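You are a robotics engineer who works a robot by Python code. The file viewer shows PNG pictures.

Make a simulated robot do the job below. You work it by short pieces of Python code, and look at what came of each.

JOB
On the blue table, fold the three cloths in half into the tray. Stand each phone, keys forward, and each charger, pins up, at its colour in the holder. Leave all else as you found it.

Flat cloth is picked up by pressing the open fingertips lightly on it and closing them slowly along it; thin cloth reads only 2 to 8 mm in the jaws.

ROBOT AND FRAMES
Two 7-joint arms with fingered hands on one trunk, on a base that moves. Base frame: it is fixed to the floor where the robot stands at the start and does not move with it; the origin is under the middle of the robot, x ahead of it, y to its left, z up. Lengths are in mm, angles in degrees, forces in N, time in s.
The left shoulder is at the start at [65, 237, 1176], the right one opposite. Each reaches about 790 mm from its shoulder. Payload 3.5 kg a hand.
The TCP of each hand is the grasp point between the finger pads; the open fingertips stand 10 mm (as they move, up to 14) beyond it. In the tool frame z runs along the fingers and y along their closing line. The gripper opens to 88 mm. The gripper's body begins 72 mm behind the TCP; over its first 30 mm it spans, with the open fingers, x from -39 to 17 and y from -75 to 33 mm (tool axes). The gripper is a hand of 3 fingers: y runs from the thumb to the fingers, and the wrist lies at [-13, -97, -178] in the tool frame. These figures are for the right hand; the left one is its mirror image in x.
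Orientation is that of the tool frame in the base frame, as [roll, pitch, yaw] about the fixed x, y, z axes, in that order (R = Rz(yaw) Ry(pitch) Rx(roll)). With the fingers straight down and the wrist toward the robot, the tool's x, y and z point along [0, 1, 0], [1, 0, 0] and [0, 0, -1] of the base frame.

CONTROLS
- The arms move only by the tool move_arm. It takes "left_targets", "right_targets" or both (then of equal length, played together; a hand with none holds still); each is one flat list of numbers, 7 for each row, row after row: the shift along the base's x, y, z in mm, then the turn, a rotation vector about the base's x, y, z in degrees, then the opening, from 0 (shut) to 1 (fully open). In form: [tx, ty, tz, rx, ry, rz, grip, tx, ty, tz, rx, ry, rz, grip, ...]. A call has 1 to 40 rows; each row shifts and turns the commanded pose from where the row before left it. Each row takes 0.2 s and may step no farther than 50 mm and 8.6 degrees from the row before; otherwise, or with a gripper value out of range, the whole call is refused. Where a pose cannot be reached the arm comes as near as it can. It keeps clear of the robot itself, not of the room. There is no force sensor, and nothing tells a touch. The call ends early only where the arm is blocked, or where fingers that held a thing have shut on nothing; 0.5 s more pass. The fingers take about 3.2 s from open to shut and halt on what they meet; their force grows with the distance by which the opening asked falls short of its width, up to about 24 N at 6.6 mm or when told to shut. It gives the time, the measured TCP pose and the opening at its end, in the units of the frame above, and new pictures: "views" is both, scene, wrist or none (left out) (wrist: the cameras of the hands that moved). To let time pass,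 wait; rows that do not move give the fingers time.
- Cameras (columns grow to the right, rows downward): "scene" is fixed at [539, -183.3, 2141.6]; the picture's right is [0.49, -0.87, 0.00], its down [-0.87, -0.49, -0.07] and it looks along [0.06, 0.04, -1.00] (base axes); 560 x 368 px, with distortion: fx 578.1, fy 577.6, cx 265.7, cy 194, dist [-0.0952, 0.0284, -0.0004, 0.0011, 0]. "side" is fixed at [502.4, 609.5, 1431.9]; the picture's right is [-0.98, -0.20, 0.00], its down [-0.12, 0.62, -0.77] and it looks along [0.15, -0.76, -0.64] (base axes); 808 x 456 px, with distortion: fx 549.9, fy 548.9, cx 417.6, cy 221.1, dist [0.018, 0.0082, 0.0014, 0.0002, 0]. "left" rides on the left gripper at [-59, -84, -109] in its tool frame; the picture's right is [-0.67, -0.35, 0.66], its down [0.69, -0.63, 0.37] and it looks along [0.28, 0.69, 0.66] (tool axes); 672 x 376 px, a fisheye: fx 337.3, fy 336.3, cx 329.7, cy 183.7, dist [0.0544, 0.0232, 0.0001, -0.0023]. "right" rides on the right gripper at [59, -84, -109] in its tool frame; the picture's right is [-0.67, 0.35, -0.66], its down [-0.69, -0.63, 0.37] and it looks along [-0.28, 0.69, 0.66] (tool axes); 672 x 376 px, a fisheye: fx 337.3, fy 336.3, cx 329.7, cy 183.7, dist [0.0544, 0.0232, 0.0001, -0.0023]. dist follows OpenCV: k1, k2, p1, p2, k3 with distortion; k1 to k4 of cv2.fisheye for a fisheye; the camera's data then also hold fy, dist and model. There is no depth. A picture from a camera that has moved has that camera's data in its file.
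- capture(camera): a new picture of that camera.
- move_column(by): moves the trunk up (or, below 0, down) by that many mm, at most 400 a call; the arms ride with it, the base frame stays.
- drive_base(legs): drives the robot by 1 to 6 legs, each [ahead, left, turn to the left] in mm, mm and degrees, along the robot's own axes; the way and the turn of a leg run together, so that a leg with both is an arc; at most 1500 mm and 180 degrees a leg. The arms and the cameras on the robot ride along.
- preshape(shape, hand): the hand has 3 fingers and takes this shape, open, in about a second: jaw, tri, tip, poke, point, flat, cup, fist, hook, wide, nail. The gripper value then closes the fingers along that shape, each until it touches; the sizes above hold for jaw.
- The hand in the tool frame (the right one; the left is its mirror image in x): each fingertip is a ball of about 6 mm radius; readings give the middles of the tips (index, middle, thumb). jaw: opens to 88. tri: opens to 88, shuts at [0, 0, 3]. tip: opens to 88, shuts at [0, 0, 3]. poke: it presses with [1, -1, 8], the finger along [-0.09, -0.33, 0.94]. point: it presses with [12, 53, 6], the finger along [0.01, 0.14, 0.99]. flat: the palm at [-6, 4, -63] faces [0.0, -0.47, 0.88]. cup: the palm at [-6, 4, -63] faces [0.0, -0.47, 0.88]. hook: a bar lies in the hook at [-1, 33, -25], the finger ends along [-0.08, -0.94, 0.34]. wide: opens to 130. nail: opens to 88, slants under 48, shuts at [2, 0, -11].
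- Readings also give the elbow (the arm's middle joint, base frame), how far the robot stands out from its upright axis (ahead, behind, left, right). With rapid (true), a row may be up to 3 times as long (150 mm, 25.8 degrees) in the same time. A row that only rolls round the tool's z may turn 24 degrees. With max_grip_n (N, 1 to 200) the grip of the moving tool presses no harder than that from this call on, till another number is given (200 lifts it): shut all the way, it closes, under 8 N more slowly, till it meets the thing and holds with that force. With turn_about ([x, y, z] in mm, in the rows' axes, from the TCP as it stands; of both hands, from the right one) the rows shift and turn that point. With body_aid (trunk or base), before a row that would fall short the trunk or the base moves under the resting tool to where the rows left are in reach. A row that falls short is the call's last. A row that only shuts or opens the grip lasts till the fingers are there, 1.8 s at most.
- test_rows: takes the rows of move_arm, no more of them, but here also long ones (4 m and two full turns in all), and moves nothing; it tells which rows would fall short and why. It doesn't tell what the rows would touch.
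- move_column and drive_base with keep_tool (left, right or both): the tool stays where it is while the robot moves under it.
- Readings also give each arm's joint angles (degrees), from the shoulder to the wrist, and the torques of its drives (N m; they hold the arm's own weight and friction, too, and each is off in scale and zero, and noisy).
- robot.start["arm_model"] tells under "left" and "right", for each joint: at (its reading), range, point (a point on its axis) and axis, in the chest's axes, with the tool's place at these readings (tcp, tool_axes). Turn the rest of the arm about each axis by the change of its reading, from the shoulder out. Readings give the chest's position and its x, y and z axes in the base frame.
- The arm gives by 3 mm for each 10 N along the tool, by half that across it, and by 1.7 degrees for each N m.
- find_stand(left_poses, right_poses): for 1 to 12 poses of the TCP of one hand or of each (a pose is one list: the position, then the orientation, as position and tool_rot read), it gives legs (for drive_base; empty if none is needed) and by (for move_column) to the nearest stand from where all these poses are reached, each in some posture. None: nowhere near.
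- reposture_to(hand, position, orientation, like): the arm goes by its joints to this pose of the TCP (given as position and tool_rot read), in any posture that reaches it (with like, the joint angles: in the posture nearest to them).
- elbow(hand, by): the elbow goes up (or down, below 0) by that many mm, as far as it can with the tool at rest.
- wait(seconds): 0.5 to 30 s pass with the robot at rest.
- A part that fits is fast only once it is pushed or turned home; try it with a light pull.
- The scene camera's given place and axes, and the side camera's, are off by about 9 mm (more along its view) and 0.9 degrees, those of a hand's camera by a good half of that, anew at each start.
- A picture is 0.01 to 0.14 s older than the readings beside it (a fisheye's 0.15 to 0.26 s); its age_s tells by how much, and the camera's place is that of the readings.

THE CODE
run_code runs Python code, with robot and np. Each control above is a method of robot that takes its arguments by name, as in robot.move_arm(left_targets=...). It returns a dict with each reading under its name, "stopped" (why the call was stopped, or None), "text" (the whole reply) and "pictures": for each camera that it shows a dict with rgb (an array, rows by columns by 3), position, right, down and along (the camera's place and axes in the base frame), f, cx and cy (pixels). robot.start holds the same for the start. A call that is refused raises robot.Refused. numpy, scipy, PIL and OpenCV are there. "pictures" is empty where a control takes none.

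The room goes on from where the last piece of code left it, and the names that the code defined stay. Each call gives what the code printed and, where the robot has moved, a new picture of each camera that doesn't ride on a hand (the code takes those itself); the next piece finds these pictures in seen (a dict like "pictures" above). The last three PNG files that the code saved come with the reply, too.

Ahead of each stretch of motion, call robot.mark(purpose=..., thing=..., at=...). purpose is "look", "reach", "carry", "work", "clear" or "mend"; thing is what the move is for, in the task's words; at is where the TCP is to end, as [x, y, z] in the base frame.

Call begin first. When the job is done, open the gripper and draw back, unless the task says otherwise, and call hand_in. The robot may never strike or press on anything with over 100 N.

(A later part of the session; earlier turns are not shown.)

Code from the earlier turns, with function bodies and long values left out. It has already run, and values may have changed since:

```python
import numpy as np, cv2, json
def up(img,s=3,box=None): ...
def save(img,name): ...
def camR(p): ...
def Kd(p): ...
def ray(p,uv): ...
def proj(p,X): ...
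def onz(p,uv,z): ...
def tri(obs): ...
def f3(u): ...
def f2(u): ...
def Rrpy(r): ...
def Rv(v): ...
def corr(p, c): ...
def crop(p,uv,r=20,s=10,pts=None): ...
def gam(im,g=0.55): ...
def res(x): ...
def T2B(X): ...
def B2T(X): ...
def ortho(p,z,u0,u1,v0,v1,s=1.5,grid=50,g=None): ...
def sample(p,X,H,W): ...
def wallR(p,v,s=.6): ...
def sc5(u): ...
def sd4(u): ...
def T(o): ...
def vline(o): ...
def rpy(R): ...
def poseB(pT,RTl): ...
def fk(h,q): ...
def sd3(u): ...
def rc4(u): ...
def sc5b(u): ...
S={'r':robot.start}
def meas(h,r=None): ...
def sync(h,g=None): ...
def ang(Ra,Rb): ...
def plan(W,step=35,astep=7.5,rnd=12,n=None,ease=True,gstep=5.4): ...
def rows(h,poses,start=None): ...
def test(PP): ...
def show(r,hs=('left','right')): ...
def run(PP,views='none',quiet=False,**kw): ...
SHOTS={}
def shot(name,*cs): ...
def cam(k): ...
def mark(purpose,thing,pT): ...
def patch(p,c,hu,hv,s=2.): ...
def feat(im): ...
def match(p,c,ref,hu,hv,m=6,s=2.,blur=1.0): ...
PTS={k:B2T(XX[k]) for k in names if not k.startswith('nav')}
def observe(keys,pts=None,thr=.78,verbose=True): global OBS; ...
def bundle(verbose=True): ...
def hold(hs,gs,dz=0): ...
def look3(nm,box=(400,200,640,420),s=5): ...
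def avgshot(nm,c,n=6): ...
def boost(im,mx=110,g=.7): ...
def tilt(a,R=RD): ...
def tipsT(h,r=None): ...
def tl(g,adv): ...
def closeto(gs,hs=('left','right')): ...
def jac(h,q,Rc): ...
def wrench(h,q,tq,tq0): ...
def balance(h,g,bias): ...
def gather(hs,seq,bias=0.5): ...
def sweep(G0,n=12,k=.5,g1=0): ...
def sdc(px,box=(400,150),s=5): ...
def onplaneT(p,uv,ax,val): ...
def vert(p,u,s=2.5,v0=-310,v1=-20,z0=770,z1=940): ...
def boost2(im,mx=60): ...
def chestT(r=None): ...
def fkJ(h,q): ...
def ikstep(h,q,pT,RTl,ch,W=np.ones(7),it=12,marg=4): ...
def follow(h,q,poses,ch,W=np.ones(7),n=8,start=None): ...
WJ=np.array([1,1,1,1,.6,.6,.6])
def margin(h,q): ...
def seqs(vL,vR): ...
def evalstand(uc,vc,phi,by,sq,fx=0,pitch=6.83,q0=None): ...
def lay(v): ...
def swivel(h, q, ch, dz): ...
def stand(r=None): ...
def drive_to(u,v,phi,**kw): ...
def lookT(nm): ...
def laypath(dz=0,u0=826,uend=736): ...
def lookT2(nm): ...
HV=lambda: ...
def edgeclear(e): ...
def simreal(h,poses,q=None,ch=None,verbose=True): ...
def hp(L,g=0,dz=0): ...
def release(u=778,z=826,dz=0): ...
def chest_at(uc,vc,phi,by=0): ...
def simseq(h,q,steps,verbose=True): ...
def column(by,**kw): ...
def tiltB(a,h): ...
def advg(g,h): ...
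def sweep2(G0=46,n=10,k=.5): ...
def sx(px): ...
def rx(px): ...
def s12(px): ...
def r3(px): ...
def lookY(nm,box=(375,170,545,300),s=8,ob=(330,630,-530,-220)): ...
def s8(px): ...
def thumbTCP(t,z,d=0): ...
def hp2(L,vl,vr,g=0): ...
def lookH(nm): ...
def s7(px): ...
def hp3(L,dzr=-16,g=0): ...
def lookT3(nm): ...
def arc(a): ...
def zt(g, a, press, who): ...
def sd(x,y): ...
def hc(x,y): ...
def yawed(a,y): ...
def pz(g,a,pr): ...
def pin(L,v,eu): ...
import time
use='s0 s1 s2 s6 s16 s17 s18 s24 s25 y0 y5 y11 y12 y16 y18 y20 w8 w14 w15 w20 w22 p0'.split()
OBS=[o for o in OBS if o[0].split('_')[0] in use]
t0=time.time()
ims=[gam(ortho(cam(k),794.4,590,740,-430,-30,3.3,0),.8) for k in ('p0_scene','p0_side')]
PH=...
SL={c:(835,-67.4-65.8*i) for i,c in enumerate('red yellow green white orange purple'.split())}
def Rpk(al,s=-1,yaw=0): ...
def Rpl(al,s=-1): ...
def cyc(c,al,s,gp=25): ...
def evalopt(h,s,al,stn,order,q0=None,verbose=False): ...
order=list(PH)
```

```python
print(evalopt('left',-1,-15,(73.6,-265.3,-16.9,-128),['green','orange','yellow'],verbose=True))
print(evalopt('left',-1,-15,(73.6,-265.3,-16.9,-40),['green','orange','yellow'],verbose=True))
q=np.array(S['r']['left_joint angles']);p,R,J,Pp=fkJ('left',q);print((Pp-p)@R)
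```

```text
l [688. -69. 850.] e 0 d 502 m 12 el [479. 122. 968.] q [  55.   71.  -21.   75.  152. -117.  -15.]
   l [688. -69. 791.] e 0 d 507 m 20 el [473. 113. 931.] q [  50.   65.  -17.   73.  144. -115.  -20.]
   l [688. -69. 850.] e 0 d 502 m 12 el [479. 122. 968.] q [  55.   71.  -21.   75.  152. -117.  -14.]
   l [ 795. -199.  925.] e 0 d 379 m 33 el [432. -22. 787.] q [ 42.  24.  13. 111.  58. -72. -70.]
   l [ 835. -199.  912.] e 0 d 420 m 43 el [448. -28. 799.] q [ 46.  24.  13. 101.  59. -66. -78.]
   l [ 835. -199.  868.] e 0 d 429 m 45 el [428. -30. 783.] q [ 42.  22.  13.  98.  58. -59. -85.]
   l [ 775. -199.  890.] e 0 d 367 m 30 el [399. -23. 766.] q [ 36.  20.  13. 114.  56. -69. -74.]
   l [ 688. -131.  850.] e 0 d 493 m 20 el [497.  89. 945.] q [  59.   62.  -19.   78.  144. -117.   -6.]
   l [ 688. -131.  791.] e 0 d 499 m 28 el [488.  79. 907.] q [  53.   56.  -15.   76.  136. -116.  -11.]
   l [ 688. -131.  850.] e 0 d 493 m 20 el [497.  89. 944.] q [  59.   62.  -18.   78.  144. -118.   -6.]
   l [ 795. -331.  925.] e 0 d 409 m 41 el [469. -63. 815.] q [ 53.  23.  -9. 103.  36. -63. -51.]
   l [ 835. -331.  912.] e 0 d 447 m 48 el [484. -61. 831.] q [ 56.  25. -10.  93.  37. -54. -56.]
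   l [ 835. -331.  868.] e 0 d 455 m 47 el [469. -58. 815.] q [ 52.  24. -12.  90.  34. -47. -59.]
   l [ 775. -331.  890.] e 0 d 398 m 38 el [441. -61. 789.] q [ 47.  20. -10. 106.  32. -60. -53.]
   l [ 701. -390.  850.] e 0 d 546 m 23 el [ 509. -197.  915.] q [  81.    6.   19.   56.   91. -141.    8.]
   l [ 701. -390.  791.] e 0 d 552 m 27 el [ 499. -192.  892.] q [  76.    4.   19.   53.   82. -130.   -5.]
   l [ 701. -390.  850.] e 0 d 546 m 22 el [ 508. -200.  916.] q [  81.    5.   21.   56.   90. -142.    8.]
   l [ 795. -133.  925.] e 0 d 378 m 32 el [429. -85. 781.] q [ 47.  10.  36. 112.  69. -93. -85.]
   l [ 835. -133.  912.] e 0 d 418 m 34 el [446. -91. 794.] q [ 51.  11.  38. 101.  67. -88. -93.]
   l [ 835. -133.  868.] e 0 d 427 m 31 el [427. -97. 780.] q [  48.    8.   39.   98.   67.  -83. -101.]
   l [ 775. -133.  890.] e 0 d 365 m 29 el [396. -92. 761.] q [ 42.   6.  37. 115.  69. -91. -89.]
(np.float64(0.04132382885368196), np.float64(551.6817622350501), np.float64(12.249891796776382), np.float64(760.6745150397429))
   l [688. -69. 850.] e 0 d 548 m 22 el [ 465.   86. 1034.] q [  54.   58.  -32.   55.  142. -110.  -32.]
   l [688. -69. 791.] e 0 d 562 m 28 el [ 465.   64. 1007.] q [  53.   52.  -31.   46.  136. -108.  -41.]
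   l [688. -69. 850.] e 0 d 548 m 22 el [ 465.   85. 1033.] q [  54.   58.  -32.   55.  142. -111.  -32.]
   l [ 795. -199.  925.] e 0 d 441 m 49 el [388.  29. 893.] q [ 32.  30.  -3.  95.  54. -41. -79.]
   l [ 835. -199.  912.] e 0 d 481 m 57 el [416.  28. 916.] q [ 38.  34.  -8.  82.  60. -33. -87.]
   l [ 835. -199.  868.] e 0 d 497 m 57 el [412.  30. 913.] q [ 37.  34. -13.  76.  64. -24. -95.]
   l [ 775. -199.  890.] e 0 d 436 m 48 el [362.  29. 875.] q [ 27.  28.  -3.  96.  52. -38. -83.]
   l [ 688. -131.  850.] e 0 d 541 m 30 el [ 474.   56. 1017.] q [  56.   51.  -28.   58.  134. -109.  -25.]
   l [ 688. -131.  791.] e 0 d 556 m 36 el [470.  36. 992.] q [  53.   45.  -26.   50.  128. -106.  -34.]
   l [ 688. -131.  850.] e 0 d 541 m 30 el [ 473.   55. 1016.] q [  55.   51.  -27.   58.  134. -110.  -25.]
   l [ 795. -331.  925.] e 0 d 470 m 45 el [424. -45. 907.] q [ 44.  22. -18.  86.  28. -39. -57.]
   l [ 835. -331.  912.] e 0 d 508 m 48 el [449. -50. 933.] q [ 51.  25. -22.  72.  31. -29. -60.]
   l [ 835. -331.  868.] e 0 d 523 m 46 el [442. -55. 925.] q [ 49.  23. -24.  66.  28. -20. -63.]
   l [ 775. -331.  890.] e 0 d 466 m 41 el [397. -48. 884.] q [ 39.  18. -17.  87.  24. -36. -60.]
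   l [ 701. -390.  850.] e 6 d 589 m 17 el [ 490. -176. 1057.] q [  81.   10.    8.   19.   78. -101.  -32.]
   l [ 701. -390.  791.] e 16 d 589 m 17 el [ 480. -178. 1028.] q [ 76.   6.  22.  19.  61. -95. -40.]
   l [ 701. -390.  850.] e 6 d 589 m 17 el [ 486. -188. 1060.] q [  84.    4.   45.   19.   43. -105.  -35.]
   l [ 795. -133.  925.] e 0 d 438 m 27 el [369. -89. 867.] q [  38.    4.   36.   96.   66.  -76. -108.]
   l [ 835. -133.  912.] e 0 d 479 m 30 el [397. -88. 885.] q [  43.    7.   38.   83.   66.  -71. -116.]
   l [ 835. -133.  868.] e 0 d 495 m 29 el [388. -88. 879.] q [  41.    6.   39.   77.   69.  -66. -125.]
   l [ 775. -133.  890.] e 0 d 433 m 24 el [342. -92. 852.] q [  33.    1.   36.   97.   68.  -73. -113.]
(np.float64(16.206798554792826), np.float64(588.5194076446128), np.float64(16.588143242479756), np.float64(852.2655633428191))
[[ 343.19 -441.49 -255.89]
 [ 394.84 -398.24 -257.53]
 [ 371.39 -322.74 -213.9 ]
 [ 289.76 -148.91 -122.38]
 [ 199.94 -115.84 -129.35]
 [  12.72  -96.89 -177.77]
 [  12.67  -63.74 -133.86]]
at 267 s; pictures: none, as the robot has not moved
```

```python
def cyc2(c,al,s=-1,gp=25):
    u,v=PH[c];us,vs=SL[c]
    return [((u+gp,v,791),Rpk(al,s)),((u+gp,v,850),Rpk(al,s)),((us-10,vs,918),Rpl(al,s)),((us,vs,868),Rpl(al,s)),((us-35,vs,882),Rpl(al,s))]
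def evalopt2(al,stn,sw,order=order,verbose=False,h='left'):
    q=np.array(S['r'][h+'_joint angles']);ch=chest_at(*stn)
    q=follow(h,q,[((690,-300,900),Rv([0,0,-45])@tilt(0))],ch,WJ)[0][0]
    if sw: q=swivel(h,q,ch,sw)
    poses=sum([cyc2(c,al) for c in order],[])
    o=follow(h,q,poses,ch,WJ)
    if verbose:
        for P_,(q,e,Pp) in zip(poses,o): print('  ',h[0],np.round(P_[0]),'e',round(e),'d',round(np.linalg.norm(Pp[5]-Pp[1])),'m',round(margin(h,q)),'el',Pp[3].round(),'q',q.round())
    return max(x[1] for x in o),max(np.linalg.norm(x[2][5]-x[2][1]) for x in o),min(margin(h,x[0]) for x in o),min(x[2][3][2] for x in o)
t0=time.time()
for al in (-15,-8):
  for by in (-128,-90,-60):
    for sw in (0,60,120):
        print(al,by,sw,np.round(evalopt2(al,(73.6,-265.3,-16.9,by),sw)))
print(time.time()-t0)
```

```text
-15 -128 0 [  0. 551.   6. 765.]
-15 -128 60 [  0. 551.  10. 768.]
-15 -128 120 [  0. 551.   5. 800.]
-15 -90 0 [  0. 576.   4. 809.]
-15 -90 60 [  0. 576.  13. 804.]
-15 -90 120 [  0. 576.   7. 880.]
-15 -60 0 [178. 590.   5. 841.]
-15 -60 60 [178. 590.   5. 853.]
-15 -60 120 [147. 590.   8. 911.]
-8 -128 0 [  0. 531.   5. 757.]
-8 -128 60 [  0. 532.  12. 760.]
-8 -128 120 [  0. 532.  11. 786.]
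-8 -90 0 [  0. 556.   5. 800.]
-8 -90 60 [  0. 557.  20. 797.]
-8 -90 120 [  0. 557.  14. 864.]
-8 -60 0 [  0. 578.  19. 830.]
-8 -60 60 [  0. 578.  21. 841.]
-8 -60 120 [  0. 578.  15. 887.]
4.76674222946167
at 267 s; pictures: none, as the robot has not moved
```

```python
print(evalopt2(-10,(73.6,-265.3,-16.9,-68),110,verbose=True))
for stn in [(73.6,-265.3,-16.9,-70),(80,-265.3,-25,-30),(90,-265,-30,0),(100,-240,-25,-20),(100,-265,-17,-30),(90,-240,-35,30)]:
    for sw in (0,60,110):
        print(stn,sw,np.round(evalopt2(-12,stn,sw)))
```

```text
l [688. -69. 791.] e 0 d 529 m 19 el [ 463.  112. 1022.] q [ 55.  67. -48.  64. 145. -90. -46.]
   l [688. -69. 850.] e 0 d 516 m 14 el [ 462.  124. 1055.] q [ 60.  72. -49.  69. 150. -93. -40.]
   l [ 825. -199.  918.] e 0 d 450 m 52 el [431.  76. 919.] q [ 40.  47. -20.  92.  42. -24. -61.]
   l [ 835. -199.  868.] e 0 d 476 m 60 el [430.  66. 911.] q [ 40.  45. -24.  84.  40. -14. -66.]
   l [ 800. -199.  882.] e 0 d 440 m 49 el [402.  73. 889.] q [ 33.  42. -16.  95.  38. -23. -64.]
   l [ 688. -131.  791.] e 0 d 521 m 25 el [ 476.   88. 1013.] q [ 58.  62. -49.  67. 139. -86. -40.]
   l [ 688. -131.  850.] e 0 d 509 m 20 el [ 478.   99. 1046.] q [ 63.  67. -50.  72. 144. -89. -34.]
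   l [ 825. -331.  918.] e 0 d 477 m 57 el [468. -17. 919.] q [ 53.  34. -31.  83.  17. -30. -37.]
   l [ 835. -331.  868.] e 0 d 503 m 52 el [458. -32. 902.] q [ 51.  29. -30.  74.  10. -21. -40.]
   l [ 800. -331.  882.] e 0 d 468 m 53 el [441. -18. 886.] q [ 46.  30. -28.  86.  11. -29. -39.]
   l [ 681. -198.  791.] e 0 d 515 m 31 el [ 490.   58. 1005.] q [ 62.  56. -51.  70. 133. -81. -33.]
   l [ 681. -198.  850.] e 0 d 502 m 26 el [ 494.   69. 1039.] q [ 67.  61. -52.  75. 138. -84. -27.]
   l [ 825. -396.  918.] e 0 d 503 m 50 el [484. -68. 935.] q [ 61.  27. -38.  74.   6. -31. -24.]
   l [ 835. -396.  868.] e 0 d 527 m 45 el [470. -86. 916.] q [ 59.  22. -35.  64.  -4. -21. -26.]
   l [ 800. -396.  882.] e 0 d 495 m 47 el [460. -67. 902.] q [ 54.  24. -35.  77.  -1. -31. -25.]
   l [ 683. -262.  791.] e 0 d 524 m 36 el [504.  14. 999.] q [ 66.  48. -52.  66. 128. -79. -29.]
   l [ 683. -262.  850.] e 0 d 511 m 31 el [ 511.   25. 1032.] q [ 71.  53. -53.  71. 133. -82. -22.]
   l [825. -67. 918.] e 0 d 460 m 55 el [388. 141. 939.] q [  27.   57.   -7.   89.   95.  -21. -110.]
   l [835. -67. 868.] e 0 d 485 m 44 el [385. 104. 897.] q [  28.   46.   -2.   81.  103.  -27. -128.]
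   l [800. -67. 882.] e 0 d 450 m 52 el [363. 143. 918.] q [  21.   54.   -6.   92.   95.  -18. -116.]
   l [ 686. -323.  791.] e 0 d 542 m 44 el [509. -43. 984.] q [ 69.  37. -46.  58. 120. -83. -25.]
   l [ 686. -323.  850.] e 0 d 530 m 39 el [ 519.  -31. 1014.] q [ 73.  41. -48.  63. 125. -86. -17.]
   l [ 825. -265.  918.] e 0 d 459 m 55 el [453.  36. 920.] q [ 47.  42. -27.  89.  26. -27. -44.]
   l [ 835. -265.  868.] e 0 d 485 m 61 el [446.  21. 904.] q [ 45.  38. -28.  81.  21. -18. -48.]
   l [ 800. -265.  882.] e 0 d 450 m 52 el [426.  34. 888.] q [ 40.  37. -24.  92.  21. -26. -46.]
   l [ 701. -390.  791.] e 0 d 578 m 32 el [ 505. -137.  995.] q [ 77.  20. -37.  34. 111. -87. -30.]
   l [ 701. -390.  850.] e 0 d 566 m 42 el [ 516. -120. 1014.] q [ 79.  25. -37.  44. 115. -92. -20.]
   l [ 825. -133.  918.] e 0 d 450 m 52 el [411. 117. 935.] q [ 34.  55. -16.  92.  63. -19. -79.]
   l [ 835. -133.  868.] e 0 d 475 m 60 el [420. 115. 944.] q [ 37.  57. -28.  84.  66.  -5. -86.]
   l [ 800. -133.  882.] e 0 d 440 m 49 el [383. 113. 903.] q [ 27.  49. -12.  95.  61. -19. -84.]
(np.float64(0.19112470566146067), np.float64(577.6938534712884), np.float64(13.931009051685976), np.float64(886.0844990760498))
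(73.6, -265.3, -16.9, -70) 0 [  0. 582.  16. 823.]
(73.6, -265.3, -16.9, -70) 60 [  0. 582.  17. 826.]
(73.6, -265.3, -16.9, -70) 110 [  0. 582.  12. 889.]
(80, -265.3, -25, -30) 0 [  0. 573.  23. 853.]
(80, -265.3, -25, -30) 60 [  0. 573.  16. 900.]
(80, -265.3, -25, -30) 110 [  0. 572.  10. 923.]
(90, -265, -30, 0) 0 [  0. 568.  22. 890.]
(90, -265, -30, 0) 60 [  0. 567.  14. 927.]
(90, -265, -30, 0) 110 [  0. 567.   7. 942.]
(100, -240, -25, -20) 0 [  0. 573.  25. 870.]
(100, -240, -25, -20) 60 [  0. 572.  18. 913.]
(100, -240, -25, -20) 110 [  0. 572.  13. 929.]
(100, -265, -17, -30) 0 [  0. 586.  21. 856.]
(100, -265, -17, -30) 60 [  0. 586.  19. 902.]
(100, -265, -17, -30) 110 [  0. 586.  14. 919.]
(90, -240, -35, 30) 0 [  0. 578.  22. 936.]
(90, -240, -35, 30) 60 [  0. 577.  13. 951.]
(90, -240, -35, 30) 110 [  0. 577.   8. 954.]
at 267 s; pictures: none, as the robot has not moved
```

```python
save(gam(up(SHOTS['p0_side']['rgb'],2,(110,300,720,456)),.9),'a.png')
save(gam(up(SHOTS['p0_scene']['rgb'],5,(0,0,200,260)),.9),'b.png')
save(gam(np.vstack([up(SHOTS['s0_left']['rgb'],2),up(SHOTS['s16_left']['rgb'],2)]),.8),'c.png')
```

```text
at 267 s; pictures: a.png, b.png, c.png
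```

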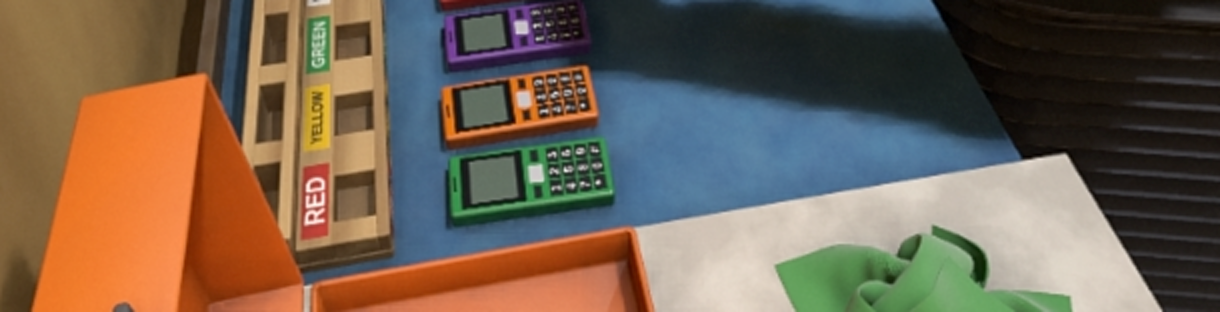

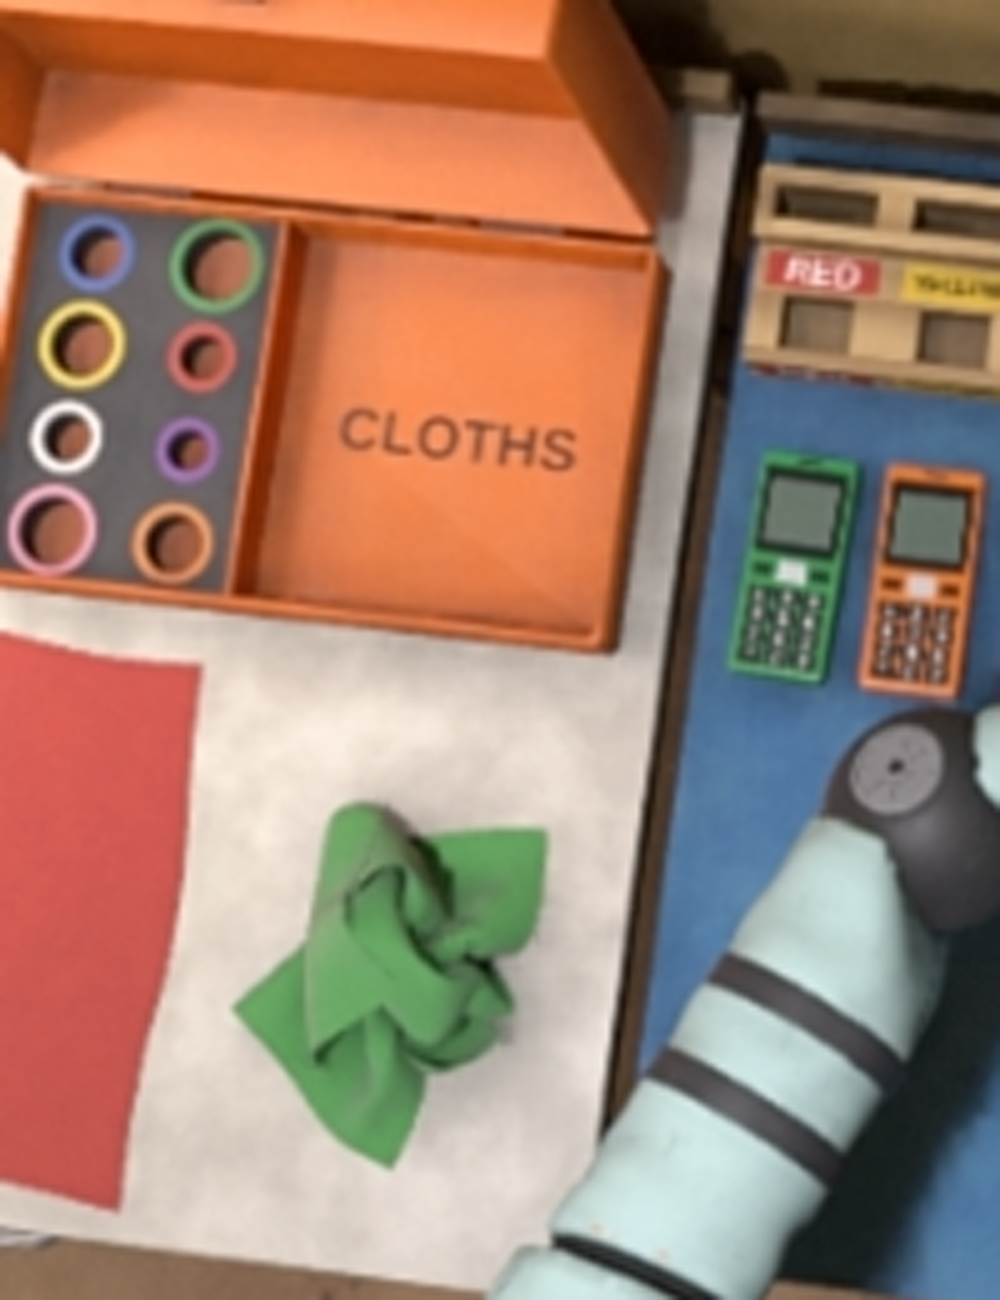

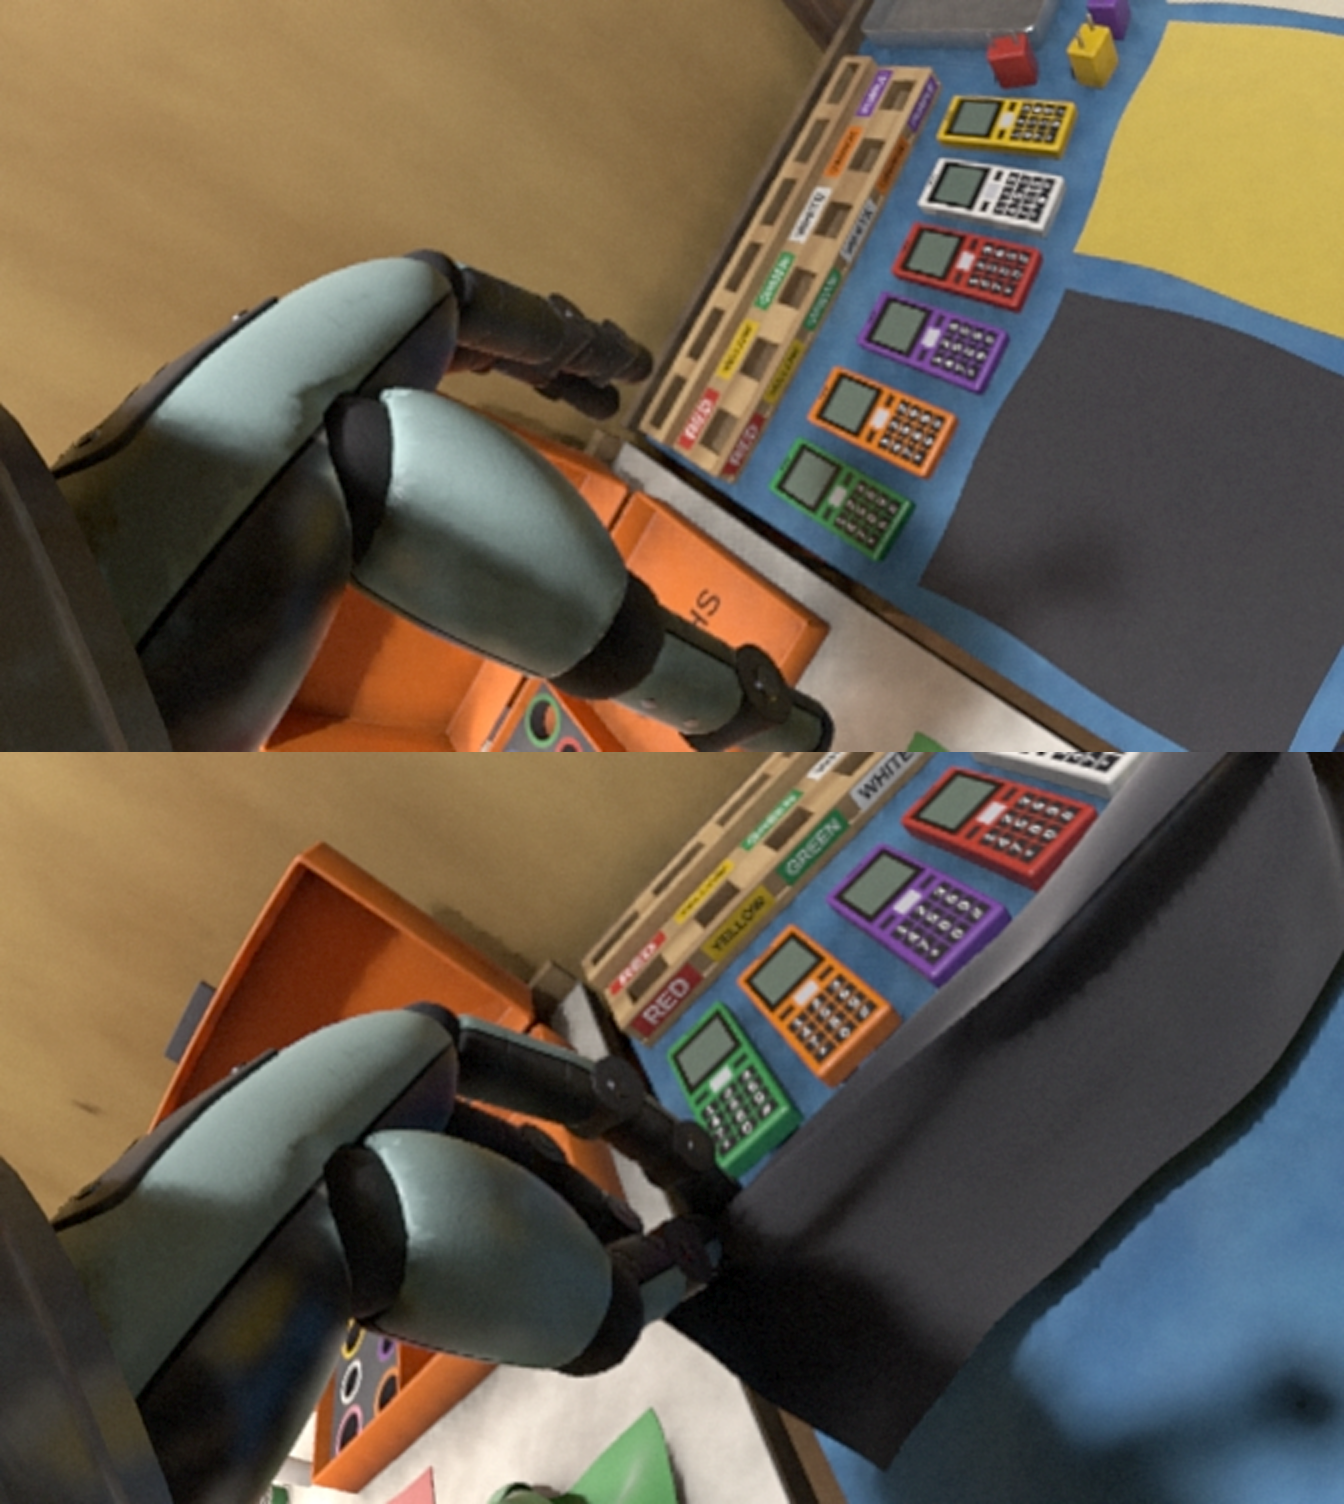

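```python
def A_(x,y): return ((x+.5)/2-.5+110,(y+.5)/2-.5+300)
def B_(x,y): return ((x+.5)/5-.5,(y+.5)/5-.5)
sc,si=cam('p0_scene'),cam('p0_side')
print('box near right rim',T([(si,A_(636,227)),(sc,B_(608,648))]))
print('box far right rim',T([(si,A_(312,282)),(sc,B_(656,243))]))
print('lid top right front',T([(si,A_(205,73)),(sc,B_(550,58)),(cam('s16_left'),hc(305,862))]))
print('rag corner',T([(si,A_(776,265)),(sc,B_(547,828))]))
print('rag top',T([(si,A_(925,235)),(sc,B_(480,965))]),T([(si,A_(935,226)),(sc,B_(510,1000))]))
print('white table corner',onplaneT(si,A_(1067,153),2,790),T([(si,A_(1067,153)),(sc,B_(580,1300))]))
print([onplaneT(sc,B_(*p),2,830).round() for p in [(360,802),(547,828),(510,1000),(390,1165),(235,1008),(400,950)]])
```

```text
box near right rim (array([612.89,   3.44, 829.02]), [array([-0.8, -0.1]), array([-0.2,  0.4])])
box far right rim (array([803.01,   6.01, 835.8 ]), [array([-0.9, -0.1]), array([-0.1,  0.5])])
lid top right front (array([ 820.82,    6.38, 1020.35]), [array([-0.3,  3. ]), array([0. , 0.6]), array([-0.5, -2.4])])
rag corner (array([529.43,  28.39, 801.57]), [array([-0.5, -0.1]), array([-0.1,  0.2])])
rag top (array([454.14,  43.47, 838.68]), [array([-7.2, -1.4]), array([-2.2,  2.9])]) (array([440.1 ,  31.62, 825.33]), [array([-7.1, -1.3]), array([-2.2,  2.9])])
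white table corner [304.93 -19.93 790.  ] (array([311.75, -15.21, 798.74]), [array([-1.2, -0.2]), array([-0.4,  0.5])])
[array([530., 109., 830.]), array([528.,  20., 830.]), array([447.,  26., 830.]), array([366.,  72., 830.]), array([428., 154., 830.]), array([464.,  80., 830.])]
at 267 s; pictures: none, as the robot has not moved
```

```python
ims=[gam(ortho(cam(k),821,585,725,-720,-420,4.4,20),.8) for k in ('w20_scene','w20_side')]
save(np.vstack(ims),'a.png')
ims=[gam(ortho(cam(k),821,585,725,-720,-420,4.4,20),.8) for k in ('w20_left','w20_right')]
save(np.vstack(ims),'b.png')
print([k for k in SHOTS if 'scene' in k and False])
```

```text
[]
at 267 s; pictures: a.png, b.png
```

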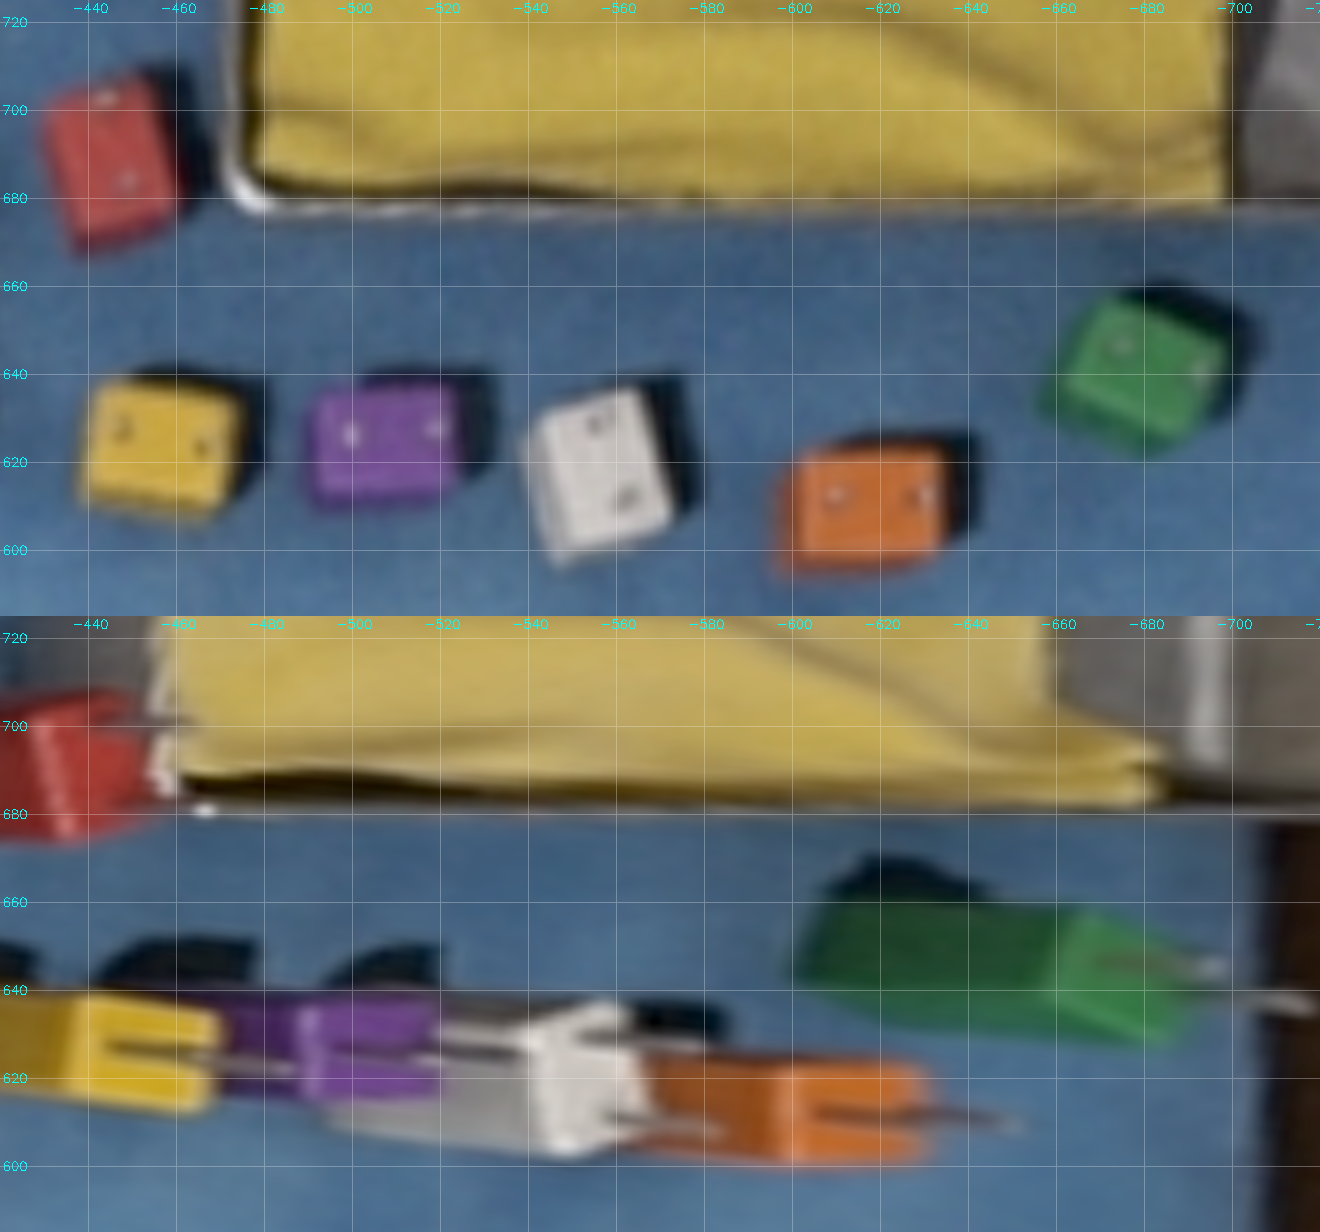

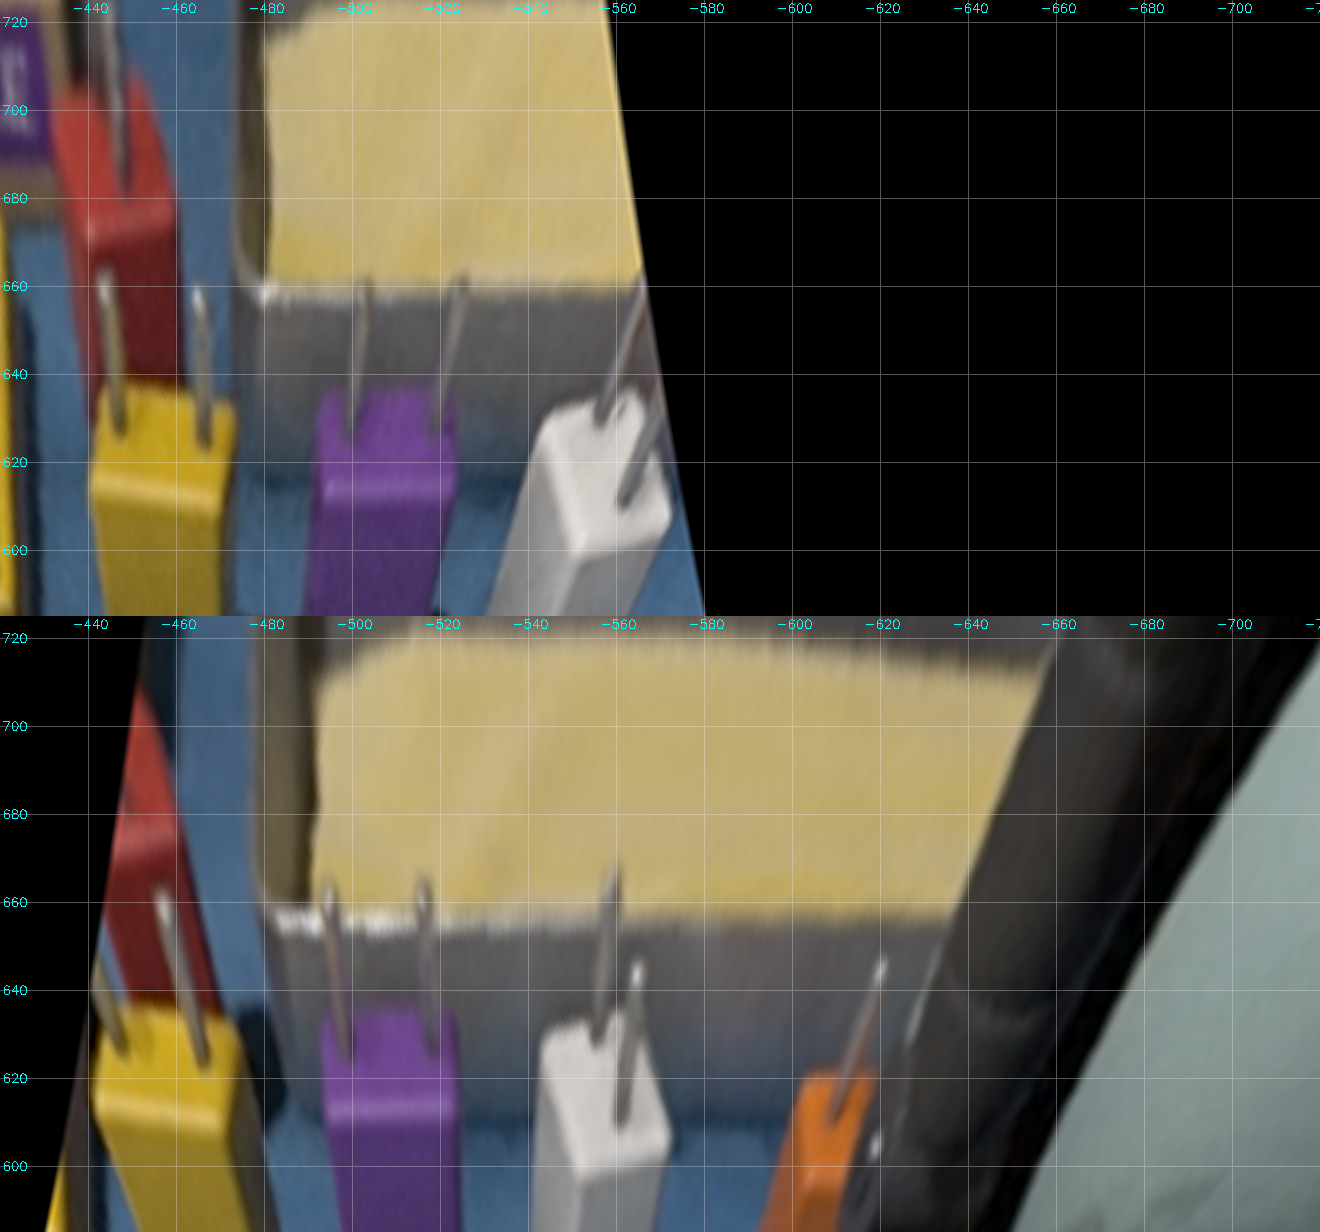

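```python
CH={'red':(689.5,-446,16),'yellow':(625,-456.7,-9),'purple':(626,-508,3),'white':(618,-557,17),'orange':(611.5,-618,0),'green':(643,-680,-22)}
WIDE=('red','white')
def cycP(c,al,gp=28):
    u,v=PH[c];us,vs=SL[c];s=1
    return [((u+gp,v,845),Rpk(al,s)),((u+gp,v,791),Rpk(al,s)),((u+gp,v,850),Rpk(al,s)),((us-10,vs,918),Rpl(al,s)),((us,vs,868),Rpl(al,s)),((us-35,vs,882),Rpl(al,s))]
def cycC(c,tl_=10):
    u,v,g=CH[c];vs=SL[c][1]
    if c in WIDE: R1=Rpk(tl_,1);R0=Rv([0,0,g-90])@R1
    else: R1=tilt(tl_);R0=Rv([0,0,g])@R1
    return [((u,v,865),R0),((u,v,813),R0),((u,v,880),R0),((778,vs,880),R1),((780,vs,817),R1),((770,vs,870),R1)]
ordP=['yellow','white','red','purple','orange','green'];ordC=['red','yellow','green','white','orange','purple']
def evalX(stn,al=-15,sw=0,verbose=False,what='PC',byC=None):
    h='right';q=np.array(S['r'][h+'_joint angles']);ch=chest_at(*stn)
    q=follow(h,q,[((690,-450,900),Rv([0,0,45])@tilt(0))],ch,WJ)[0][0]
    if sw: q=swivel(h,q,ch,sw)
    res=[]
    for w in what:
        poses=sum([cycP(c,al) for c in ordP],[]) if w=='P' else sum([cycC(c) for c in ordC],[])
        if w=='C' and byC is not None: ch=chest_at(*stn[:3],byC)
        o=follow(h,q,poses,ch,WJ);q=o[-1][0]
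        if verbose:
            for P_,(q_,e,Pp) in zip(poses,o): print('  ',h[0],np.round(P_[0]),'e',round(e),'d',round(np.linalg.norm(Pp[5]-Pp[1])),'m',round(margin(h,q_)),'el',Pp[3].round(),'q',q_.round())
        res.append([max(x[1] for x in o),max(np.linalg.norm(x[2][5]-x[2][1]) for x in o),min(margin(h,x[0]) for x in o),min(edgeclear(x[2][3]) for x in o),min(x[2][3][1] for x in o)])
    return np.round(res).astype(int).tolist()
t0=time.time()
for stn in [(85,-200,30,0),(85,-200,30,-40),(85,-160,20,0),(85,-160,20,-40),(85,-120,20,0),(85,-120,10,-40),(85,-80,10,0),(85,-80,0,-50),(100,-120,15,0)]:
    print(stn,evalX(stn))
print(time.time()-t0)
```

```text
(85, -200, 30, 0) [[0, 574, 5, 100, -529], [0, 573, 5, 93, -434]]
(85, -200, 30, -40) [[0, 544, 6, 56, -547], [0, 545, 4, 70, -418]]
(85, -160, 20, 0) [[93, 590, 5, 115, -476], [7, 588, 5, 103, -432]]
(85, -160, 20, -40) [[0, 568, 6, 67, -507], [0, 570, 6, 69, -421]]
(85, -120, 20, 0) [[121, 590, 6, 141, -469], [0, 585, 5, 108, -412]]
(85, -120, 10, -40) [[9, 589, 16, 88, -458], [6, 590, 5, 77, -426]]
(85, -80, 10, 0) [[100, 590, 5, 140, -423], [70, 590, 4, 306, -595]]
(85, -80, 0, -50) [[170, 590, 4, 155, -483], [107, 590, 4, 274, -600]]
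(100, -120, 15, 0) [[179, 590, 5, 119, -460], [204, 590, 4, 263, -562]]
6.846914291381836
at 267 s; pictures: none, as the robot has not moved
```

```python
print(evalX((85,-200,30,0),verbose=True,sw=40))
for stn in [(85,-200,30,0),(85,-200,30,-20),(80,-220,35,0),(80,-200,35,0),(80,-180,30,-10)]:
  for sw in (30,60,90):
    print(stn,sw,evalX(stn,sw=sw))
```

```text
.  127. -109.  -25.]
   r [ 690. -323.  791.] e 0 d 538 m 44 el [ 472. -493.  992.] q [  29.   48.   -4.   59.  120. -107.  -34.]
   r [ 690. -323.  850.] e 0 d 519 m 36 el [ 477. -515. 1016.] q [  29.   54.   -5.   68.  128. -109.  -24.]
   r [ 825. -265.  918.] e 0 d 449 m 44 el [ 388. -429.  901.] q [  20.   21.   21.   92.   64.  -46. -103.]
   r [ 835. -265.  868.] e 0 d 481 m 45 el [ 389. -431.  902.] q [  19.   22.   18.   82.   71.  -36. -117.]
   r [ 800. -265.  882.] e 0 d 445 m 42 el [ 359. -437.  889.] q [  14.   19.   19.   93.   65.  -40. -108.]
   r [ 686. -262.  845.] e 0 d 515 m 46 el [ 480. -468.  988.] q [  33.   44.   -1.   70.  118. -113.  -17.]
   r [ 686. -262.  791.] e 0 d 533 m 53 el [ 471. -448.  969.] q [  33.   38.    2.   62.  110. -111.  -27.]
   r [ 686. -262.  850.] e 0 d 513 m 46 el [ 480. -468.  988.] q [  33.   44.   -0.   70.  118. -114.  -16.]
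   r [825. -67. 918.] e 0 d 494 m 39 el [ 436. -342.  929.] q [ 36.  16.  -3.  77.  21. -31. -67.]
   r [835. -67. 868.] e 0 d 523 m 40 el [ 439. -340.  932.] q [ 37.  17.  -6.  66.  19. -19. -70.]
   r [800. -67. 882.] e 0 d 491 m 35 el [ 407. -342.  910.] q [ 32.  12.  -3.  79.  17. -27. -69.]
   r [ 684. -198.  845.] e 0 d 518 m 37 el [ 475. -386.  961.] q [  39.   27.   13.   68.  104. -127.  -10.]
   r [ 684. -198.  791.] e 0 d 537 m 44 el [ 465. -370.  951.] q [  39.   23.   17.   60.   93. -120.  -22.]
   r [ 684. -198.  850.] e 0 d 517 m 35 el [ 475. -382.  961.] q [  40.   26.   14.   69.  104. -129.   -8.]
   r [ 825. -396.  918.] e 0 d 461 m 37 el [ 397. -395.  902.] q [  26.   14.   56.   88.   81.  -79. -119.]
   r [ 835. -396.  868.] e 0 d 492 m 36 el [ 401. -386.  903.] q [  28.   13.   59.   78.   82.  -76. -132.]
   r [ 800. -396.  882.] e 0 d 457 m 32 el [ 370. -386.  888.] q [  23.    9.   58.   90.   83.  -79. -125.]
   r [ 691. -131.  845.] e 0 d 537 m 31 el [ 471. -289.  975.] q [  51.   11.   32.   60.   80. -133.  -14.]
   r [ 691. -131.  791.] e 0 d 556 m 35 el [ 471. -297.  972.] q [  50.   12.   30.   50.   72. -119.  -28.]
   r [ 691. -131.  850.] e 0 d 536 m 29 el [ 471. -285.  977.] q [  52.   10.   33.   61.   79. -135.  -13.]
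   r [ 825. -331.  918.] e 0 d 450 m 35 el [ 384. -389.  895.] q [  24.   12.   43.   92.   74.  -67. -116.]
   r [ 835. -331.  868.] e 0 d 482 m 34 el [ 385. -381.  895.] q [  25.   11.   45.   82.   77.  -62. -129.]
   r [ 800. -331.  882.] e 0 d 446 m 31 el [ 353. -385.  882.] q [  20.    8.   44.   93.   76.  -64. -122.]
   r [691. -69. 845.] e 0 d 556 m 27 el [ 472. -242. 1004.] q [  60.    4.   40.   50.   61. -123.  -23.]
   r [691. -69. 791.] e 0 d 574 m 31 el [ 481. -258. 1003.] q [  59.    8.   36.   38.   58. -107.  -35.]
   r [691. -69. 850.] e 0 d 555 m 27 el [ 472. -240. 1005.] q [  60.    4.   41.   51.   61. -124.  -22.]
   r [ 825. -199.  918.] e 0 d 456 m 40 el [ 396. -392.  901.] q [ 24.  17.  15.  90.  51. -42. -96.]
   r [ 835. -199.  868.] e 0 d 487 m 43 el [ 402. -406.  905.] q [  24.   20.   10.   80.   57.  -30. -106.]
   r [ 800. -199.  882.] e 0 d 452 m 37 el [ 368. -398.  888.] q [  19.   14.   14.   91.   51.  -37. -100.]
   r [ 690. -446.  865.] e 0 d 367 m 17 el [ 429. -229.  969.] q [  57.   -6.   90.  114.   17. -107.  -39.]
   r [ 690. -446.  813.] e 0 d 388 m 15 el [ 403. -244.  941.] q [ 50.  -8.  88. 109.  19. -98. -40.]
   r [ 690. -446.  880.] e 0 d 361 m 18 el [ 436. -227.  977.] q [  59.   -5.   89.  116.   16. -110.  -38.]
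   r [778. -67. 880.] e 0 d 554 m 23 el [ 476. -207. 1043.] q [  71.    0.   61.   51.   25. -102.  -56.]
   r [780. -67. 817.] e 0 d 573 m 28 el [ 485. -233. 1029.] q [ 66.   5.  56.  39.  26. -88. -63.]
   r [770. -67. 870.] e 0 d 549 m 22 el [ 467. -204. 1034.] q [  69.   -1.   61.   54.   26. -103.  -56.]
   r [ 625. -457.  865.] e 0 d 292 m 6 el [ 340. -235.  915.] q [ 40. -17.  82. 132.  26. -99. -12.]
   r [ 625. -457.  813.] e 0 d 322 m 5 el [ 288. -272.  886.] q [ 25. -18.  71. 125.  27. -86.  -7.]
   r [ 625. -457.  880.] e 0 d 285 m 8 el [ 333. -258.  902.] q [  34.  -15.   75.  133.   29. -104.   -3.]
   r [ 778. -133.  880.] e 0 d 475 m 8 el [ 380. -198.  959.] q [ 50. -15.  39.  84. -17. -76.  29.]
   r [ 780. -133.  817.] e 0 d 499 m 11 el [ 379. -221.  940.] q [ 45. -12.  35.  76. -19. -66.  33.]
   r [ 770. -133.  870.] e 0 d 472 m 7 el [ 372. -200.  953.] q [ 48. -16.  38.  85. -18. -75.  29.]
   r [ 643 -680  865] e 0 d 404 m 39 el [ 376. -432.  896.] q [ 22.  17.  86. 105.  40. -98.   0.]
   r [ 643 -680  813] e 0 d 425 m 36 el [ 350. -430.  885.] q [ 18.  13.  84.  99.  38. -85.  -5.]
   r [ 643 -680  880] e 0 d 398 m 38 el [ 384. -434.  900.] q [  23.   18.   86.  106.   41. -102.    2.]
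   r [ 778. -199.  880.] e 0 d 448 m 12 el [ 383. -228.  939.] q [ 45. -11.  39.  92.  -7. -81.  23.]
   r [ 780. -199.  817.] e 0 d 473 m 15 el [ 375. -253.  920.] q [ 39.  -8.  35.  85.  -8. -70.  26.]
   r [ 770. -199.  870.] e 0 d 445 m 12 el [ 373. -230.  932.] q [ 43. -11.  38.  93.  -7. -80.  24.]
   r [ 618 -557  865] e 0 d 350 m 26 el [ 365. -383.  886.] q [  24.    8.   78.  118.   59. -129.  -12.]
   r [ 618 -557  813] e 0 d 372 m 27 el [ 330. -386.  874.] q [  18.    4.   75.  113.   54. -112.  -21.]
   r [ 618 -557  880] e 0 d 345 m 24 el [ 376. -383.  891.] q [  26.    9.   78.  120.   62. -134.   -9.]
   r [ 778. -265.  880.] e 0 d 516 m 34 el [ 485. -337.  976.] q [  48.   19.   44.   69.   72. -130.  -40.]
   r [ 780. -265.  817.] e 0 d 535 m 42 el [ 476. -349.  964.] q [  45.   19.   42.   61.   66. -114.  -54.]
   r [ 770. -265.  870.] e 0 d 510 m 34 el [ 477. -335.  967.] q [  47.   17.   45.   71.   72. -130.  -41.]
   r [ 612. -618.  865.] e 0 d 371 m 31 el [ 387. -392.  896.] q [  28.   12.   95.  113.   61. -122.  -12.]
   r [ 612. -618.  813.] e 0 d 394 m 31 el [ 362. -386.  885.] q [  25.    8.   95.  107.   57. -108.  -22.]
   r [ 612. -618.  880.] e 0 d 366 m 29 el [ 395. -395.  901.] q [  29.   13.   95.  115.   62. -126.   -9.]
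   r [ 778. -331.  880.] e 0 d 418 m 17 el [ 399. -257.  932.] q [ 44.  -6.  56. 101.   9. -86.   4.]
   r [ 780. -331.  817.] e 0 d 445 m 19 el [ 381. -282.  911.] q [ 37.  -4.  53.  93.   8. -74.   4.]
   r [ 770. -331.  870.] e 0 d 414 m 16 el [ 389. -259.  925.] q [ 42.  -7.  56. 102.   9. -85.   4.]
   r [ 626 -508  865] e 0 d 322 m 19 el [ 351. -323.  887.] q [  29.   -3.   81.  125.   52. -115.   -8.]
   r [ 626 -508  813] e 0 d 349 m 16 el [ 320. -324.  877.] q [  24.   -7.   80.  119.   48. -101.  -16.]
   r [ 626 -508  880] e 0 d 316 m 17 el [ 361. -325.  890.] q [  30.   -2.   81.  127.   53. -120.   -5.]
   r [ 778. -396.  880.] e 0 d 419 m 25 el [ 413. -297.  923.] q [ 41.   2.  60. 101.  19. -91.   2.]
   r [ 780. -396.  817.] e 0 d 445 m 25 el [ 390. -320.  904.] q [ 33.   2.  56.  93.  18. -78.   0.]
   r [ 770. -396.  870.] e 0 d 415 m 24 el [ 403. -299.  916.] q [ 39.   1.  59. 102.  20. -90.   2.]
[[0, 574, 27, 101, -537], [0, 573, 5, 93, -434]]
(85, -200, 30, 0) 30 [[0, 574, 26, 101, -535], [0, 573, 5, 93, -434]]
(85, -200, 30, 0) 60 [[0, 574, 25, 101, -540], [0, 573, 5, 93, -434]]
(85, -200, 30, 0) 90 [[0, 574, 23, 104, -543], [0, 573, 5, 93, -434]]
(85, -200, 30, -20) 30 [[0, 559, 12, 81, -546], [0, 559, 5, 79, -425]]
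(85, -200, 30, -20) 60 [[0, 559, 23, 79, -550], [0, 559, 6, 79, -426]]
(85, -200, 30, -20) 90 [[0, 560, 21, 80, -554], [0, 559, 6, 79, -426]]
(80, -220, 35, 0) 30 [[0, 568, 23, 98, -549], [0, 566, 4, 92, -432]]
(80, -220, 35, 0) 60 [[0, 568, 25, 97, -554], [0, 566, 5, 92, -432]]
(80, -220, 35, 0) 90 [[0, 568, 23, 101, -557], [0, 566, 4, 92, -431]]
(80, -200, 35, 0) 30 [[0, 561, 18, 100, -534], [0, 559, 6, 157, -367]]
(80, -200, 35, 0) 60 [[0, 561, 24, 98, -539], [0, 559, 6, 147, -367]]
(80, -200, 35, 0) 90 [[0, 561, 21, 101, -542], [0, 559, 6, 136, -367]]
(80, -180, 30, -10) 30 [[0, 564, 16, 92, -520], [0, 563, 4, 152, -375]]
(80, -180, 30, -10) 60 [[0, 564, 23, 92, -525], [0, 563, 4, 141, -376]]
(80, -180, 30, -10) 90 [[0, 565, 20, 94, -528], [0, 564, 7, 92, -416]]
at 267 s; pictures: none, as the robot has not moved
```

```python
save(gam(up(SHOTS['w21_scene']['rgb'],4,(60,220,400,368)),.5),'a.png')
save(gam(up(SHOTS['w21_side']['rgb'],3,(460,100,808,456)),.5),'b.png')
save(gam(np.hstack([up(SHOTS['s0_scene']['rgb'],2)]),.55),'c.png')
print(robot.start['text'][:3000])
```

```text
clock: 0.0
left_position: [497.4, 144.7, 1102.4]
left_tool_rot: [179.9, 0.0, 90.0]
left_opening: 87.6
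left_shape: jaw
left_fingertips: [[-5.1, 49.3, 1.6], [8.9, 49.9, 2.8], [0.0, -50.0, 1.2]]
left_joint angles: [70.3, 46.2, -29.7, 116.8, 108.7, -143.3, 116.6]
left_joint torques: [14.81, 7.15, 5.03, 1.34, -0.29, -0.11, 0.09]
left_elbow: [323.0, 384.0, 1121.0]
right_position: [425.2, -297.9, 946.3]
right_tool_rot: [-179.9, 0.0, 90.0]
right_opening: 87.6
right_shape: jaw
right_fingertips: [[4.9, 49.2, 2.3], [-8.1, 49.9, 2.7], [0.0, -50.0, 1.0]]
right_joint angles: [19.5, 24.1, 11.3, 133.4, 78.9, -140.4, 67.1]
right_joint torques: [6.55, 4.2, 2.22, 3.34, -0.03, 0.22, 0.08]
right_elbow: [148.0, -360.0, 906.0]
trunk travel left (down, up): [-246.0, 209.0]
robot x, y, heading: [-0.2, -2.1, 0.2]
stands out: [560.0, 260.0, 460.0, 420.0]
chest position: [8.3, -0.3, 1169.5]
chest axes: [[0.9929, 0.0, -0.1189], [0.0, 1.0, 0.0002], [0.1189, -0.0002, 0.9929]]
at 267 s; pictures: a.png, b.png, c.png
```

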